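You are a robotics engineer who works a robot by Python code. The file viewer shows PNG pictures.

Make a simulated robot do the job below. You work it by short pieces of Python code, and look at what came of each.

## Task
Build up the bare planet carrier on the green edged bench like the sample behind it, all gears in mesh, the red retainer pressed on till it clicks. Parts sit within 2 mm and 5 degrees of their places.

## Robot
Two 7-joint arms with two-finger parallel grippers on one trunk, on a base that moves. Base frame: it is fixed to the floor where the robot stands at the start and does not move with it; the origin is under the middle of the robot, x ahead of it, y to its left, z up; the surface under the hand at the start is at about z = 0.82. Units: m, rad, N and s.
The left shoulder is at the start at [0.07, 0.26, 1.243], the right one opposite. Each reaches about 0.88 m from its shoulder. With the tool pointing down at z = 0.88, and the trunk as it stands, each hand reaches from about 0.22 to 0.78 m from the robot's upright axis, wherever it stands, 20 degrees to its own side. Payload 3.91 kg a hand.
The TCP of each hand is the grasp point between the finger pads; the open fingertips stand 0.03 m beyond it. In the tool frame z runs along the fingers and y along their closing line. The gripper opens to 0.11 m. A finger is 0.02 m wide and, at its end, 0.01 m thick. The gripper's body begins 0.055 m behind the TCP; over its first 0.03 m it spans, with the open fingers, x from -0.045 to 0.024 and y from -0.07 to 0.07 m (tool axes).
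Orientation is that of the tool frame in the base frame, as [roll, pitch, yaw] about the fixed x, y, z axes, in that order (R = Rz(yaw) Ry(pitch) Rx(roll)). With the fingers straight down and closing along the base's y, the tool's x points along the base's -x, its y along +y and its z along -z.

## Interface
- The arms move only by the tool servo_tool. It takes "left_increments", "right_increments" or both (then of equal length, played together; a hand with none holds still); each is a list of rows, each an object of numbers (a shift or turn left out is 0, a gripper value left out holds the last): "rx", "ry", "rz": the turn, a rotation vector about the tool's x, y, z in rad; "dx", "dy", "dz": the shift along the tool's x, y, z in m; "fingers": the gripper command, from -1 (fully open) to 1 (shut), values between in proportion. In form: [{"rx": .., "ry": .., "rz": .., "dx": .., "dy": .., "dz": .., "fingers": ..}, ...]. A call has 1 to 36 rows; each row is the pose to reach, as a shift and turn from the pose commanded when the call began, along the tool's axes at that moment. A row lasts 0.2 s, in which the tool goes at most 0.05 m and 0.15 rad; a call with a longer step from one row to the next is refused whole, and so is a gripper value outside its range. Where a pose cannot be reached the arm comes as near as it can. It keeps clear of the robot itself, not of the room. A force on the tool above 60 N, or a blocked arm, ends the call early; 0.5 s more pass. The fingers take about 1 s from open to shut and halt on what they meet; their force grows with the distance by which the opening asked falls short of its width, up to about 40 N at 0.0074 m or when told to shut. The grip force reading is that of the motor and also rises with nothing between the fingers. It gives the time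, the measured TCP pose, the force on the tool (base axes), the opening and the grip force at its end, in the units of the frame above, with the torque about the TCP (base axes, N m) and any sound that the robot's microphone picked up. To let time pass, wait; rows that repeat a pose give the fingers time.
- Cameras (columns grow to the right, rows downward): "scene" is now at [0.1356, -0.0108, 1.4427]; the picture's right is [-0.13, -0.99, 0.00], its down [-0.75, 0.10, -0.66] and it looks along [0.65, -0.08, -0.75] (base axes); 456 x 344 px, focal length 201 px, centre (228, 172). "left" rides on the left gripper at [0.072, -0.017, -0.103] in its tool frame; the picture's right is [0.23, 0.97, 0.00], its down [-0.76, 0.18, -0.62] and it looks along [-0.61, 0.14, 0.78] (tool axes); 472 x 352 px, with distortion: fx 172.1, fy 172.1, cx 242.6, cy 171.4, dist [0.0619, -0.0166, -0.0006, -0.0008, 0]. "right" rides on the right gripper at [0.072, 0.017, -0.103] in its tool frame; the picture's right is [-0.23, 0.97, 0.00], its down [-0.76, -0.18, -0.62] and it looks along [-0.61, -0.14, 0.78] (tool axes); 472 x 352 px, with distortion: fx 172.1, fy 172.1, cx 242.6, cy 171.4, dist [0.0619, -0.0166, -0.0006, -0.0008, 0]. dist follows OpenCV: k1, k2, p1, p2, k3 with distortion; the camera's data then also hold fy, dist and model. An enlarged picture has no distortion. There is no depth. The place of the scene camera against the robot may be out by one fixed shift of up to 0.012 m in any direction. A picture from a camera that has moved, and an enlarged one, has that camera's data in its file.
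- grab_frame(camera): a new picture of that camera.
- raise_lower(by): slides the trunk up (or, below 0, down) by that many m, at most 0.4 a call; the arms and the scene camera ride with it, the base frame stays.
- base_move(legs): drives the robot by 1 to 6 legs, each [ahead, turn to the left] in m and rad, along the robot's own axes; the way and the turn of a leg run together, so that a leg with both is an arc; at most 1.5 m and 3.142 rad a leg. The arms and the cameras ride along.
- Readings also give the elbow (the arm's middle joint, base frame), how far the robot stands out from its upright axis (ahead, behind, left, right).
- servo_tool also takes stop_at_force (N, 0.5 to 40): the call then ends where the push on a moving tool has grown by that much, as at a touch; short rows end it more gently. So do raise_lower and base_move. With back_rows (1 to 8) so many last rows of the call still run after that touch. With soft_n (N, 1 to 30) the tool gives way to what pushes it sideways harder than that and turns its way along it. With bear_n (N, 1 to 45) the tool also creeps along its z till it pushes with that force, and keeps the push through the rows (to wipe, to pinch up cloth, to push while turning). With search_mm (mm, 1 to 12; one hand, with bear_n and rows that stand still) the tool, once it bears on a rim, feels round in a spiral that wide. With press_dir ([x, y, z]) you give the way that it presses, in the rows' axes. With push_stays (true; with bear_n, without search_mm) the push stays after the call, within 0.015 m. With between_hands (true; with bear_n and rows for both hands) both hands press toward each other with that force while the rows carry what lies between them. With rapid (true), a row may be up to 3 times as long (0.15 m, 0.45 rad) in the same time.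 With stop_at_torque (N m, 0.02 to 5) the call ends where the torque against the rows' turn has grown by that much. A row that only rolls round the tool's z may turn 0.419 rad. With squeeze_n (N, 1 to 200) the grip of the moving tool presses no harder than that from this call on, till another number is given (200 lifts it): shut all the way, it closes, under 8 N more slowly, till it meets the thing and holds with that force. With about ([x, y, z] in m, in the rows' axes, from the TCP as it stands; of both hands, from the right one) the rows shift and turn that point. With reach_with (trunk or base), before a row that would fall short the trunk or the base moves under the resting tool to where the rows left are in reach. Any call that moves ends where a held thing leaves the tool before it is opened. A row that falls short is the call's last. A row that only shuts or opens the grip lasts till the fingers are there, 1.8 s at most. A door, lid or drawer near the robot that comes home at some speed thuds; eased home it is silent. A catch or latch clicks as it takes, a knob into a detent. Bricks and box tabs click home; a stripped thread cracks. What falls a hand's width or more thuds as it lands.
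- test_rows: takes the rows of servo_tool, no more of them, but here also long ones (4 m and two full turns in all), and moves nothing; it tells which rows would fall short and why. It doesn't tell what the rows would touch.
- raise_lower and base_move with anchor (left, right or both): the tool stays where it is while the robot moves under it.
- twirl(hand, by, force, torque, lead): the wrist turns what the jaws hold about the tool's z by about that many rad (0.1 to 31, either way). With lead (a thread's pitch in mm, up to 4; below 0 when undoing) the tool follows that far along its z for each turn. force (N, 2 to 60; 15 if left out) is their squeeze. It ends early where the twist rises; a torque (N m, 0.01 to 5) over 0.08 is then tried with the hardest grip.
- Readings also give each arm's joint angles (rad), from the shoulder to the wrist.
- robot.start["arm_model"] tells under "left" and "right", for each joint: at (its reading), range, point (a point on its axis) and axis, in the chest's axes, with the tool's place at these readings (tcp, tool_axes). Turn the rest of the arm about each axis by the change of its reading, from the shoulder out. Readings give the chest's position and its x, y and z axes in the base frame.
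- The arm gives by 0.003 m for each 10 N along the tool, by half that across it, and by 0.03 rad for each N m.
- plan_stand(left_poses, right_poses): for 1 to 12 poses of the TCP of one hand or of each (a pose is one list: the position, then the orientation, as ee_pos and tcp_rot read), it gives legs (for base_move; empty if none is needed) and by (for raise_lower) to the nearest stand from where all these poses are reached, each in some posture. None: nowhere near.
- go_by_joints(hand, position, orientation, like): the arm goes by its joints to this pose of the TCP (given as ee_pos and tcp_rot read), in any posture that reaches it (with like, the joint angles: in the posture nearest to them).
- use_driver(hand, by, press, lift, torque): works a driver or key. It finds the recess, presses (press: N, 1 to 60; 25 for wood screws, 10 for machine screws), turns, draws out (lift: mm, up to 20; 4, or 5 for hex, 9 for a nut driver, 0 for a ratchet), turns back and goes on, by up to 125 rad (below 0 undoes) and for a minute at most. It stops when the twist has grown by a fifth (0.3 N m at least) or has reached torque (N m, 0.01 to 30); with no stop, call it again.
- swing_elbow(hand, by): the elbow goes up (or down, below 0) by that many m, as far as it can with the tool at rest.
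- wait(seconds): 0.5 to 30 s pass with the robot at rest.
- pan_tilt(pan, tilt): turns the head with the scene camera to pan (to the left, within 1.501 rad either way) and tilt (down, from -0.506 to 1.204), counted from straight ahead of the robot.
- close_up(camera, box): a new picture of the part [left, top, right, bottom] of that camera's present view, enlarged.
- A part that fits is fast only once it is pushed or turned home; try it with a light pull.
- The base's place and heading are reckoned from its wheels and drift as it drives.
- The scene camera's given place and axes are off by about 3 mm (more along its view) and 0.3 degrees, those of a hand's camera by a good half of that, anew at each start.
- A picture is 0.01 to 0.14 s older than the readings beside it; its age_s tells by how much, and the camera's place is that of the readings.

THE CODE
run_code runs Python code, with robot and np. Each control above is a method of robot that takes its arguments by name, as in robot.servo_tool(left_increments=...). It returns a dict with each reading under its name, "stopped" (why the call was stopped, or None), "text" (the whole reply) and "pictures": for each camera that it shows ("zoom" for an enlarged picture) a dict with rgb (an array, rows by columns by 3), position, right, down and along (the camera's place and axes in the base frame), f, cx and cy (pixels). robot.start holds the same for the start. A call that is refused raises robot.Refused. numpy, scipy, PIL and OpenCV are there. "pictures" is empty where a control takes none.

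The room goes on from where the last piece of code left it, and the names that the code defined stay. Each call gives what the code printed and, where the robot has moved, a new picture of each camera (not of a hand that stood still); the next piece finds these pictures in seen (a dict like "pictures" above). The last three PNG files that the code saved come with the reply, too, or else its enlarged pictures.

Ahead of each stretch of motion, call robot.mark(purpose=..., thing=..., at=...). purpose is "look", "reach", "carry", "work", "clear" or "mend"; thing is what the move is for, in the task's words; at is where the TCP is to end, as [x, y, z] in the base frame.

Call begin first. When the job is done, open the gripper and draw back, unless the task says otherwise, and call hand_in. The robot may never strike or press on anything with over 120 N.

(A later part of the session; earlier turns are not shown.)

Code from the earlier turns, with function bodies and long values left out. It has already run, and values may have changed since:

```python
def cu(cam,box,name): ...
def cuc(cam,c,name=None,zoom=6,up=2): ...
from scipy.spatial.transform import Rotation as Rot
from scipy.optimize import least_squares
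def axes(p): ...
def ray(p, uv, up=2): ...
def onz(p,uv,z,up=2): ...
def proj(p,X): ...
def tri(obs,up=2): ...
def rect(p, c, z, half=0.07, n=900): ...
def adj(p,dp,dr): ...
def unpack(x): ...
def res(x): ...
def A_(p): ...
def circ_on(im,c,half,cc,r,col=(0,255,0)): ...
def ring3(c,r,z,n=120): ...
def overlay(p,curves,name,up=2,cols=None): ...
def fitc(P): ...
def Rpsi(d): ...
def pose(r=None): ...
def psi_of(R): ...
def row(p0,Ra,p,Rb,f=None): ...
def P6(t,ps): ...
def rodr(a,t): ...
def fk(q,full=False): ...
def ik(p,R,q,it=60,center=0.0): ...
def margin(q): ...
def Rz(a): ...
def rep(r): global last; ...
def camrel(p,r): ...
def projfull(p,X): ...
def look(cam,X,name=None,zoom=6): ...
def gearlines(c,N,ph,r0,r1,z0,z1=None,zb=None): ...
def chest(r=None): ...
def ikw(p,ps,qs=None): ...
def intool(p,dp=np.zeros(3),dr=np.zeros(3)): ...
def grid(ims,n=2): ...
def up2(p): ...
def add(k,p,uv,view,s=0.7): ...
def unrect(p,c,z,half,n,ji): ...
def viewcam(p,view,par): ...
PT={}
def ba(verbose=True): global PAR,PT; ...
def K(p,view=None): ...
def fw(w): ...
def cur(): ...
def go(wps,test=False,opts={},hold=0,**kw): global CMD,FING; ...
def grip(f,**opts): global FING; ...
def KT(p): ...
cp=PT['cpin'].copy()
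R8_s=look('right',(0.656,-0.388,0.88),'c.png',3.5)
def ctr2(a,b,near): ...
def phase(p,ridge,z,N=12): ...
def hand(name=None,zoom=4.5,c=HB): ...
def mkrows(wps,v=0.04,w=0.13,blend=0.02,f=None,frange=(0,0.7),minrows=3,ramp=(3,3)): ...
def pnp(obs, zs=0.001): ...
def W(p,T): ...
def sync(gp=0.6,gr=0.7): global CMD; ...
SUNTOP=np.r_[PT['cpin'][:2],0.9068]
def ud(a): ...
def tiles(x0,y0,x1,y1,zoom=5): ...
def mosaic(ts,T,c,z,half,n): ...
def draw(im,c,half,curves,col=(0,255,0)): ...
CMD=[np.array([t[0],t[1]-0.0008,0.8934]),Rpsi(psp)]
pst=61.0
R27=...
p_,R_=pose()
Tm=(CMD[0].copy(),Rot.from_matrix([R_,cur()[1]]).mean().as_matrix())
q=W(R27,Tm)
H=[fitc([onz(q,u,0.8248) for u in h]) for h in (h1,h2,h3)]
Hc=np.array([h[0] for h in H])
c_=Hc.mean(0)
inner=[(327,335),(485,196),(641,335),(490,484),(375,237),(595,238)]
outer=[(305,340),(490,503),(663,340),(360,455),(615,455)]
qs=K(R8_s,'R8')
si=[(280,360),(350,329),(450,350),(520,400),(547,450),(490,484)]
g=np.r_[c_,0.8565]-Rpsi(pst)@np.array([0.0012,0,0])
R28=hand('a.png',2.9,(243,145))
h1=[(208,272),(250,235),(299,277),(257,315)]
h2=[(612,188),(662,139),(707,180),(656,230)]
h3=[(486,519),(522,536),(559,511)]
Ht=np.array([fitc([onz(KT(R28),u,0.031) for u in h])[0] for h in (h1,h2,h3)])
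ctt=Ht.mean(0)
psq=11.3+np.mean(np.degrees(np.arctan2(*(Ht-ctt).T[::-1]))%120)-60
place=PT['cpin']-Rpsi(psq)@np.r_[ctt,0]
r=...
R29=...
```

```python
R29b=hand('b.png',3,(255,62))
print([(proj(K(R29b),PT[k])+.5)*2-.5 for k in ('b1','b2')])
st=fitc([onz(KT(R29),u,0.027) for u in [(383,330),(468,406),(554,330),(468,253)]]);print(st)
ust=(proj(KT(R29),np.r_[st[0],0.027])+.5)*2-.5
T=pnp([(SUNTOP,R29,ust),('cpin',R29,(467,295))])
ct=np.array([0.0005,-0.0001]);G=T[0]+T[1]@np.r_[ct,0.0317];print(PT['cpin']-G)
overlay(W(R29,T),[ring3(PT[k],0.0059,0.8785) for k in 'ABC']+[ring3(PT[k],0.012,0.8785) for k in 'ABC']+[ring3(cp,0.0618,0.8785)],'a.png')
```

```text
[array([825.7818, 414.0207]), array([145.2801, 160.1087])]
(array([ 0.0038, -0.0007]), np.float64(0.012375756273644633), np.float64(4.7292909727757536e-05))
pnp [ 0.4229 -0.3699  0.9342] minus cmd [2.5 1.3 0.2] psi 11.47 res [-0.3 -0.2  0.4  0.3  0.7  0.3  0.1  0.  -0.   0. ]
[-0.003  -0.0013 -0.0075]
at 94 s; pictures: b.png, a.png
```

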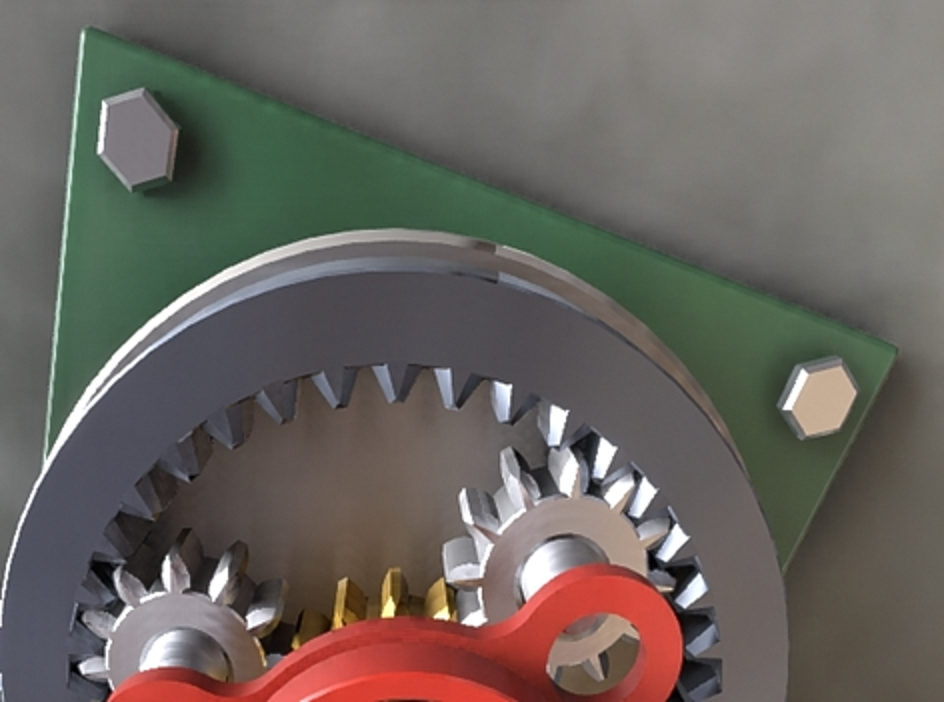

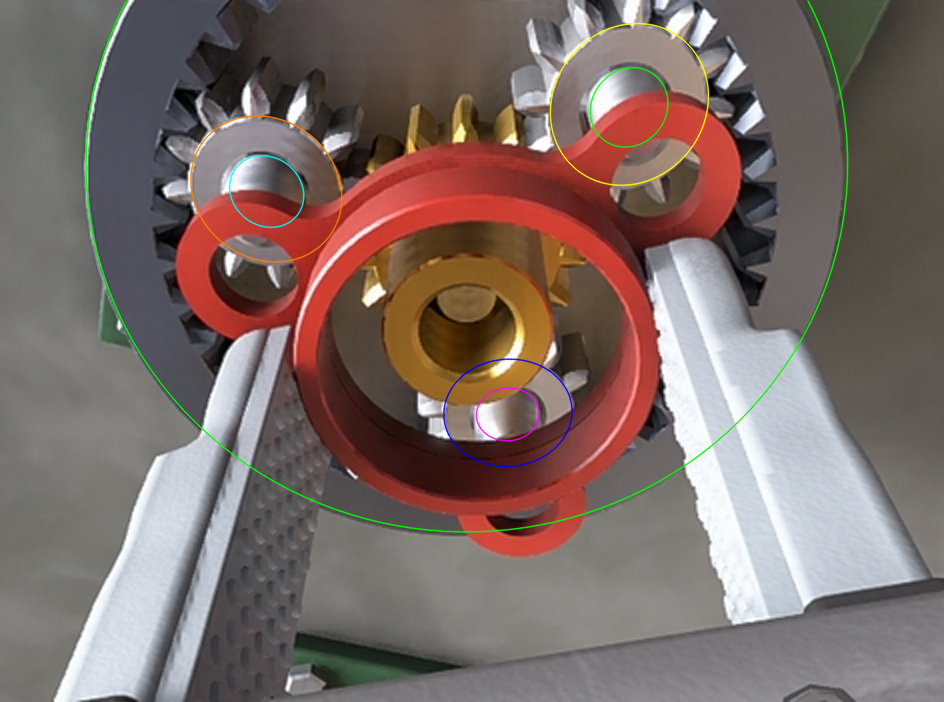

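```python
T=pnp([(SUNTOP,R29,ust),('cpin',R29,(467,295)),('b1',R29b,(821,399)),('b2',R29b,(138,140))])
G=T[0]+T[1]@np.r_[ct,0.0317];print(PT['cpin']-G)
t=CMD[0]+(PT['cpin']-G)
r=go([([t[0],t[1],0.931],psq-0.1),([t[0],t[1],0.912],psq-0.1)],v=0.0025,blend=0.0015,opts=dict(stop_at_force=6),ramp=(2,3))
R30=hand('a.png',2.9,(243,145));S30=look('scene',cp,'b.png')
```

```text
pnp [ 0.4226 -0.3699  0.935 ] minus cmd [2.2 1.3 1. ] psi 11.48 res [-0.5 -0.6  0.2  0.   1.2  0.5 -0.6  0.4  0.6  0.3  0.9  0.4 -0.1  0. ]
[-0.0027 -0.0014 -0.0083]
t 96.2 stop stopped in row 11 (right hand): the force on the tool changed by as much as was asked; the commanded pose now lies on the row's line, as far along as the tool got p [ 0.4193 -0.3717  0.9152] psi 10.98 tilt [ 0.0006 -0.005 ] F [2.9, 0.7, -2.8] M [-0.01, 0.02, 0.03] w 0.0505 g 39.7
11 rows; cam-tcp [ 0.4179 -0.3715  0.9161] err mm [0.2 1.1 4.1] rot [ 0.0003 -0.0024 -0.003 ]
["right joints allow a turn about the tool's z of: [0.524, -5.236]", 'chest position: [0.0003, -0.0003, 1.3227]', 'heard: snap', "stopped in row 11 (right hand): the force on the tool changed by as much as was asked; the commanded pose now lies on the row's line, as far along as the tool got"]
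at 96 s; pictures: scene, right, a.png, b.png
```

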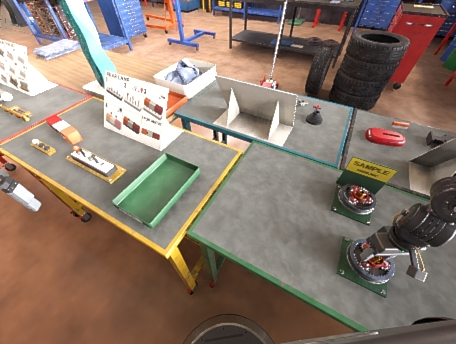

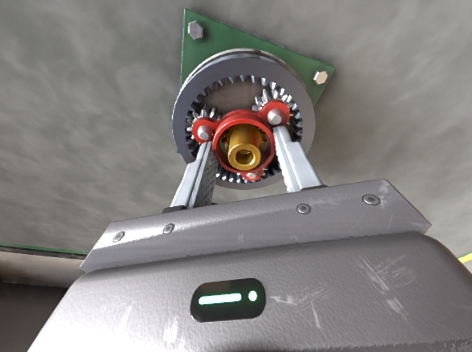

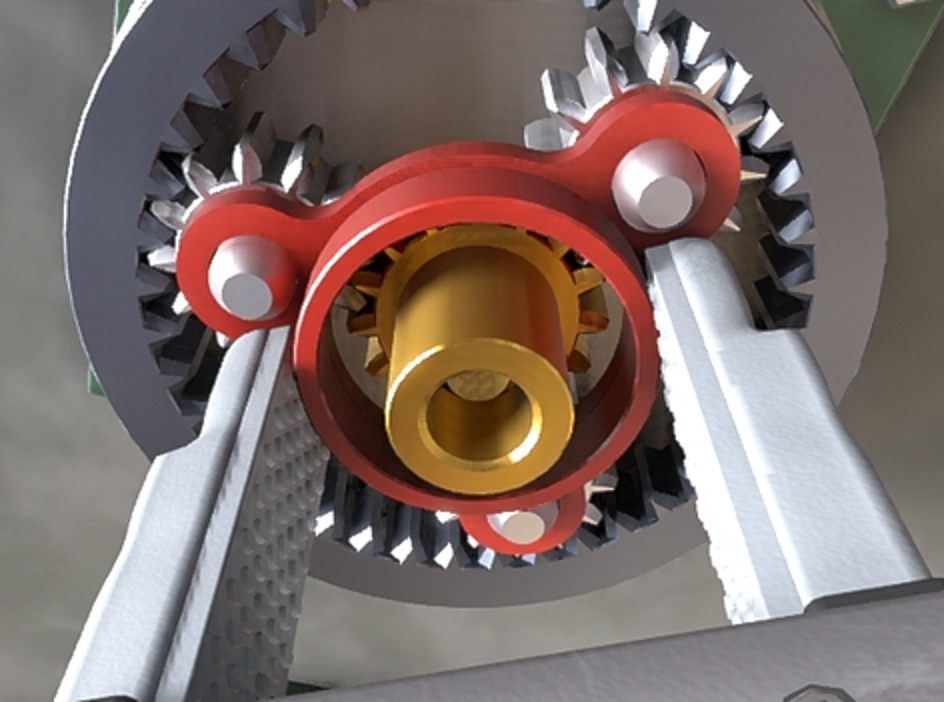

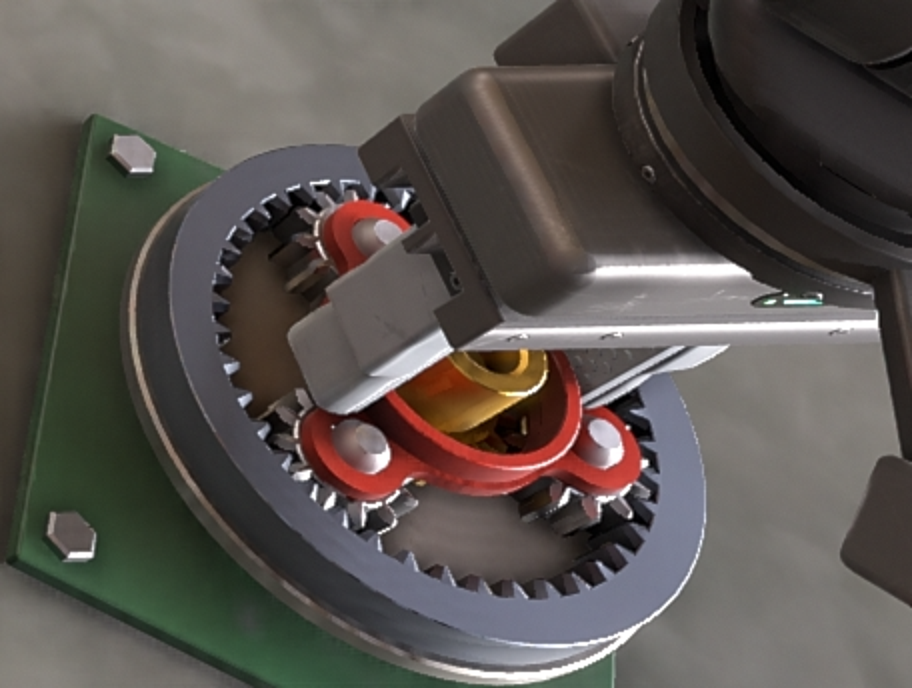

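```python
CMD=[np.array([t[0],t[1],0.916]),Rpsi(psq-0.1)]
T=pnp([('A',R30,(665,202)),('C',R30,(247,296)),('B',R30,(523,527))],zs=0.003);print('ear top z',T[0][2]-0.0317)
robot.mark(purpose='work',thing='red retainer',at=[t[0],t[1],0.9175])
r=rep(robot.servo_tool(right_increments=[{'dz':-0.0007},{'dz':-0.0014},{'dz':-0.0014},{'dz':-0.0014}]))
print([l for l in r['text'].split('\n') if 'heard' in l or 'mean' in l or 'stopp' in l])
CMD[0][2]+=0.0014
R31=hand('a.png',2.9,(243,145))
```

```text
pnp [ 0.4195 -0.3712  0.9164] minus cmd [1.8 1.4 0.4] psi 11.00 res [-0.3 -0.1  0.1 -0.2  0.2  0.3  0.4  0.2  0.2  0.  -0.1  0.1]
ear top z 0.8847430497023274
t 97.1 stop None p [ 0.4194 -0.3717  0.9152] psi 10.98 tilt [ 0.0004 -0.004 ] F [2.6, 2.0, -6.2] M [0.04, -0.17, 0.05] w 0.0505 g 40.1
['left_mean force: [-0.08, -0.17, 0.04]', 'right_mean force: [3.28, 2.04, -5.37]']
at 97 s; pictures: scene, a.png
```

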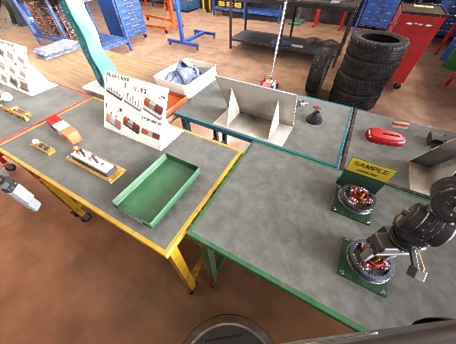

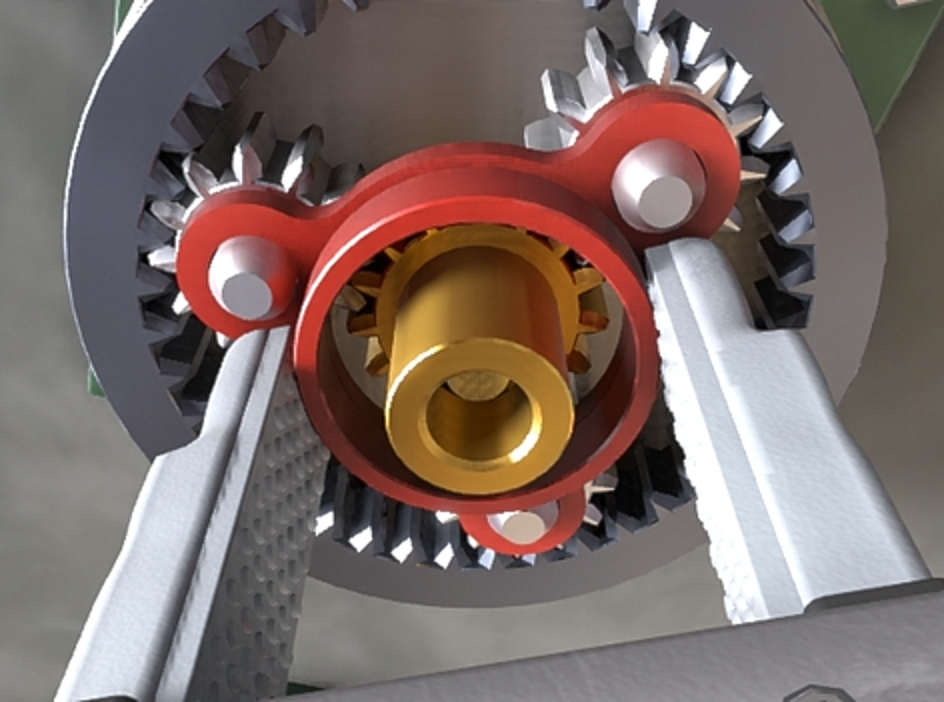

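```python
end=[0.46,-0.39,1.05]
robot.mark(purpose='clear',thing='red retainer',at=end)
grip(fw(0.064))
r=go([([CMD[0][0],CMD[0][1],0.975],psq-0.1),(end,psq-0.1)],f=-1.0,frange=(0.45,1.0),blend=0.03,v=0.03,ramp=(4,3))
if r:
    R32=look('right',cp-[0,0,0.015],'a.png',3);S32=look('scene',cp-[0,0,0.015],'b.png');R32s=look('right',[0.656,-0.388,0.88],'c.png',5)
    print([(proj(K(R32),PT[k])+.5)*2-.5 for k in ('A','B','C','cpin')])
```

```text
t 98.8 stop None p [ 0.4194 -0.3717  0.915 ] psi 10.92 tilt [ 0.0008 -0.0009] F [-0.4, 0.5, 0.4] M [0.06, 0.03, 0.03] w 0.0636 g 0.0
t 101.0 stop None p [ 0.4583 -0.3913  1.049 ] psi 10.98 tilt [-0.0013  0.0038] F [-1.2, -0.6, -0.7] M [0.0, -0.03, -0.03] w 0.1096 g 0.1
8 rows; cam-tcp [ 0.4579 -0.3914  1.051 ] err mm [-2.1 -1.4  1. ] rot [-0.0032  0.003  -0.002 ]
["right joints allow a turn about the tool's z of: [0.524, -5.236]", 'chest position: [0.001, 0.0006, 1.3231]']
[array([611.7365, 225.5468]), array([510.5558, 515.9866]), array([335.6552, 303.6467]), array([487.154 , 360.3419])]
at 101 s; pictures: scene, right, a.png, b.png, c.png
```

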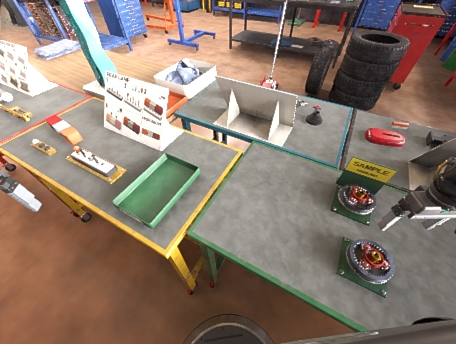

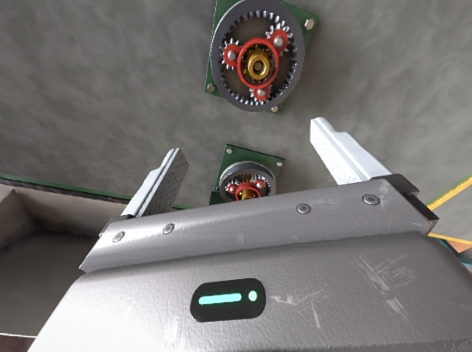

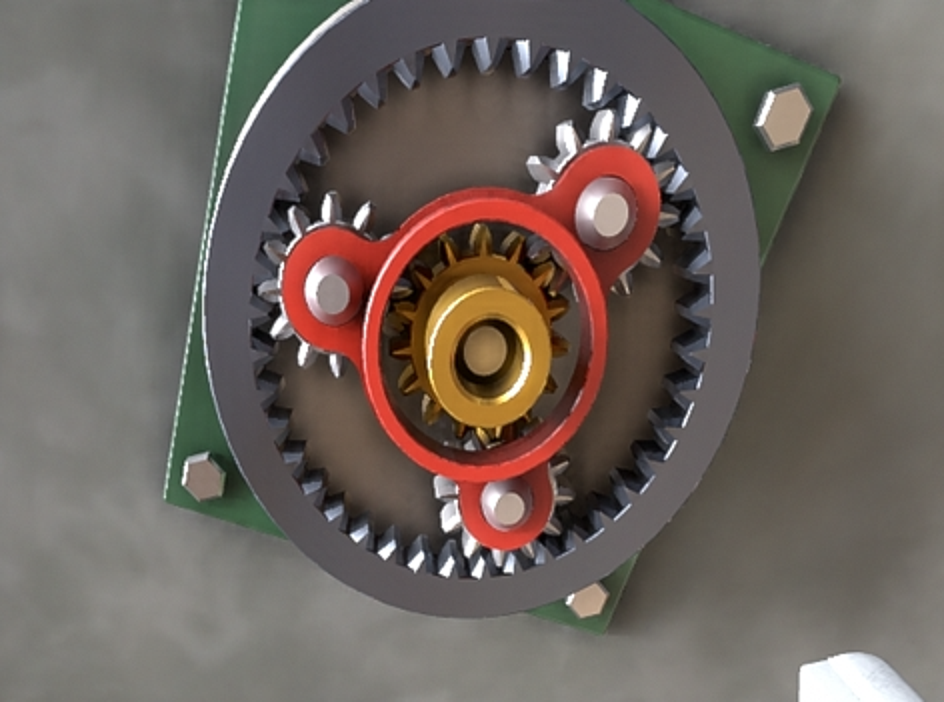

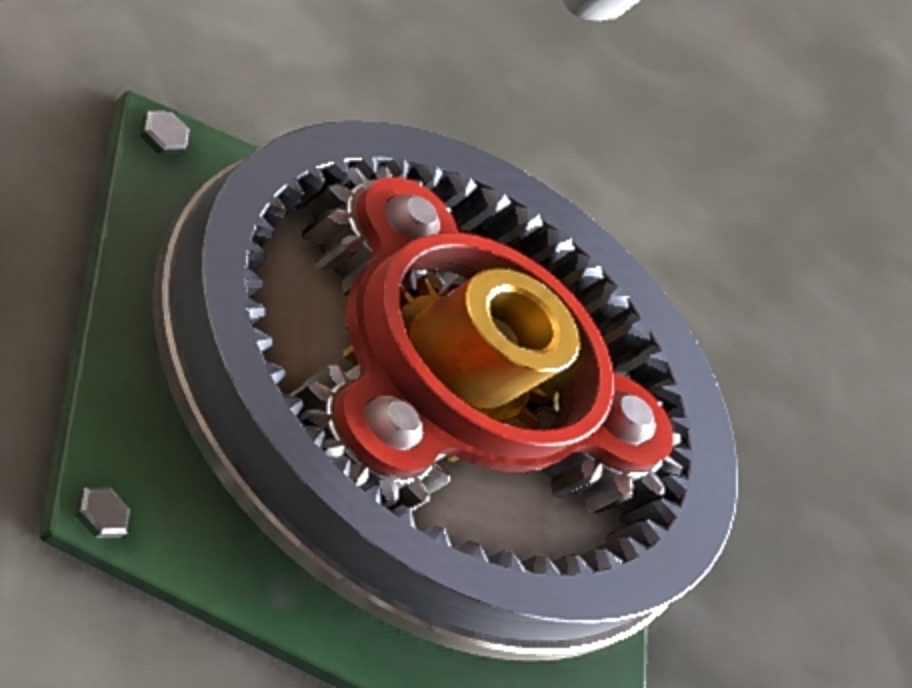

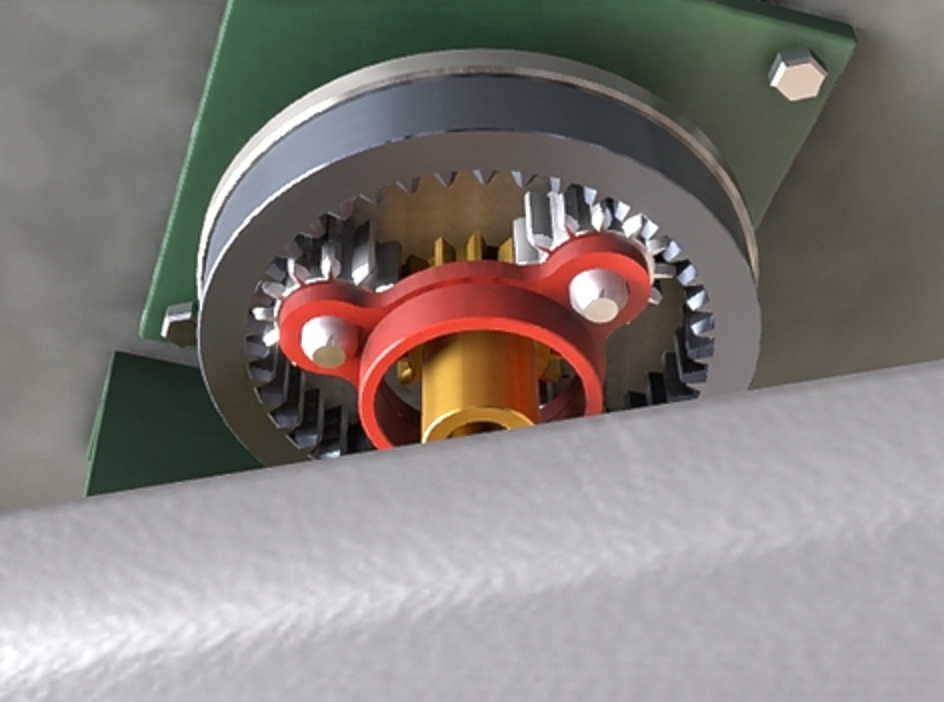

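```python
T=pnp([('A',R32,(610,214)),('C',R32,(333,295)),('B',R32,(510,509)),('cpin',R32,(485,351))]);q=W(R32,T)
print('ring',fitc([onz(q,u,0.8785) for u in [(207,300),(232,180),(758,270),(475,617),(280,510),(700,475),(700,68)]]),PT['cpin'])
print('collar',fitc([onz(q,u,0.8952) for u in [(378,342),(486,220),(593,342),(486,464)]]))
print('sun',fitc([onz(q,u,0.9068) for u in [(427,357),(489,286),(552,357),(489,428)]]))
# scene view, re-anchored on the pin tops, with the sample's heights drawn in
ob=[('A',(402,414)),('B',(422,210)),('C',(636,410)),('b1',(108,510)),('b3',(169,129))]
s=least_squares(lambda x:np.r_[np.concatenate([(proj(adj(K(S32),x[:3],x[3:]),PT[k])+.5)*2-.5-u for k,u in ob]),x/0.002],np.zeros(6),x_scale=0.001)
qs=adj(K(S32),s.x[:3],s.x[3:]);print(s.fun.round(1));c=PT['cpin']
overlay(qs,[ring3(c,0.0618,0.8785),ring3(c,0.0225,0.8952),ring3(c,0.0123,0.9068)]+[ring3(PT[k],0.011,0.8845) for k in 'ABC'],'a.png')
```

```text
pnp [ 0.4598 -0.3911  1.0501] minus cmd [-0.2 -1.1  0.1] psi 10.94 res [ 0.4  0.4 -0.3 -0.4 -0.4 -0.1  0.2  0.1  0.3 -0.1  0.1  0.  -0.  -0.4]
ring (array([ 0.4196, -0.3708]), np.float64(0.061060217818668897), np.float64(0.0007350079106963538)) [ 0.4194 -0.3714  0.895 ]
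collar (array([ 0.4191, -0.3715]), np.float64(0.02254083108431282), np.float64(0.0002142412528860191))
sun (array([ 0.4194, -0.3714]), np.float64(0.012639443556178718), np.float64(7.313549976588578e-05))
[ 1.6  1.3 -0.5 -0.4 -0.1 -0.4 -0.6 -0.8 -0.6  0.2 -0.5 -0.2  0.6  0.2  0.   0.3]
at 101 s; pictures: a.png
```

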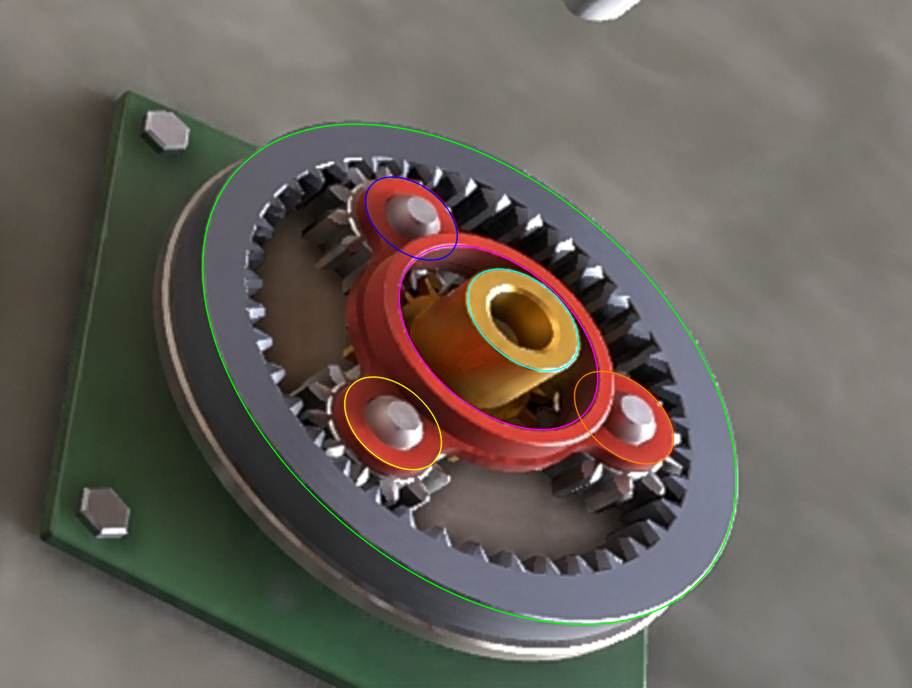

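Request:
hand_in()

```text
Handed in.
```

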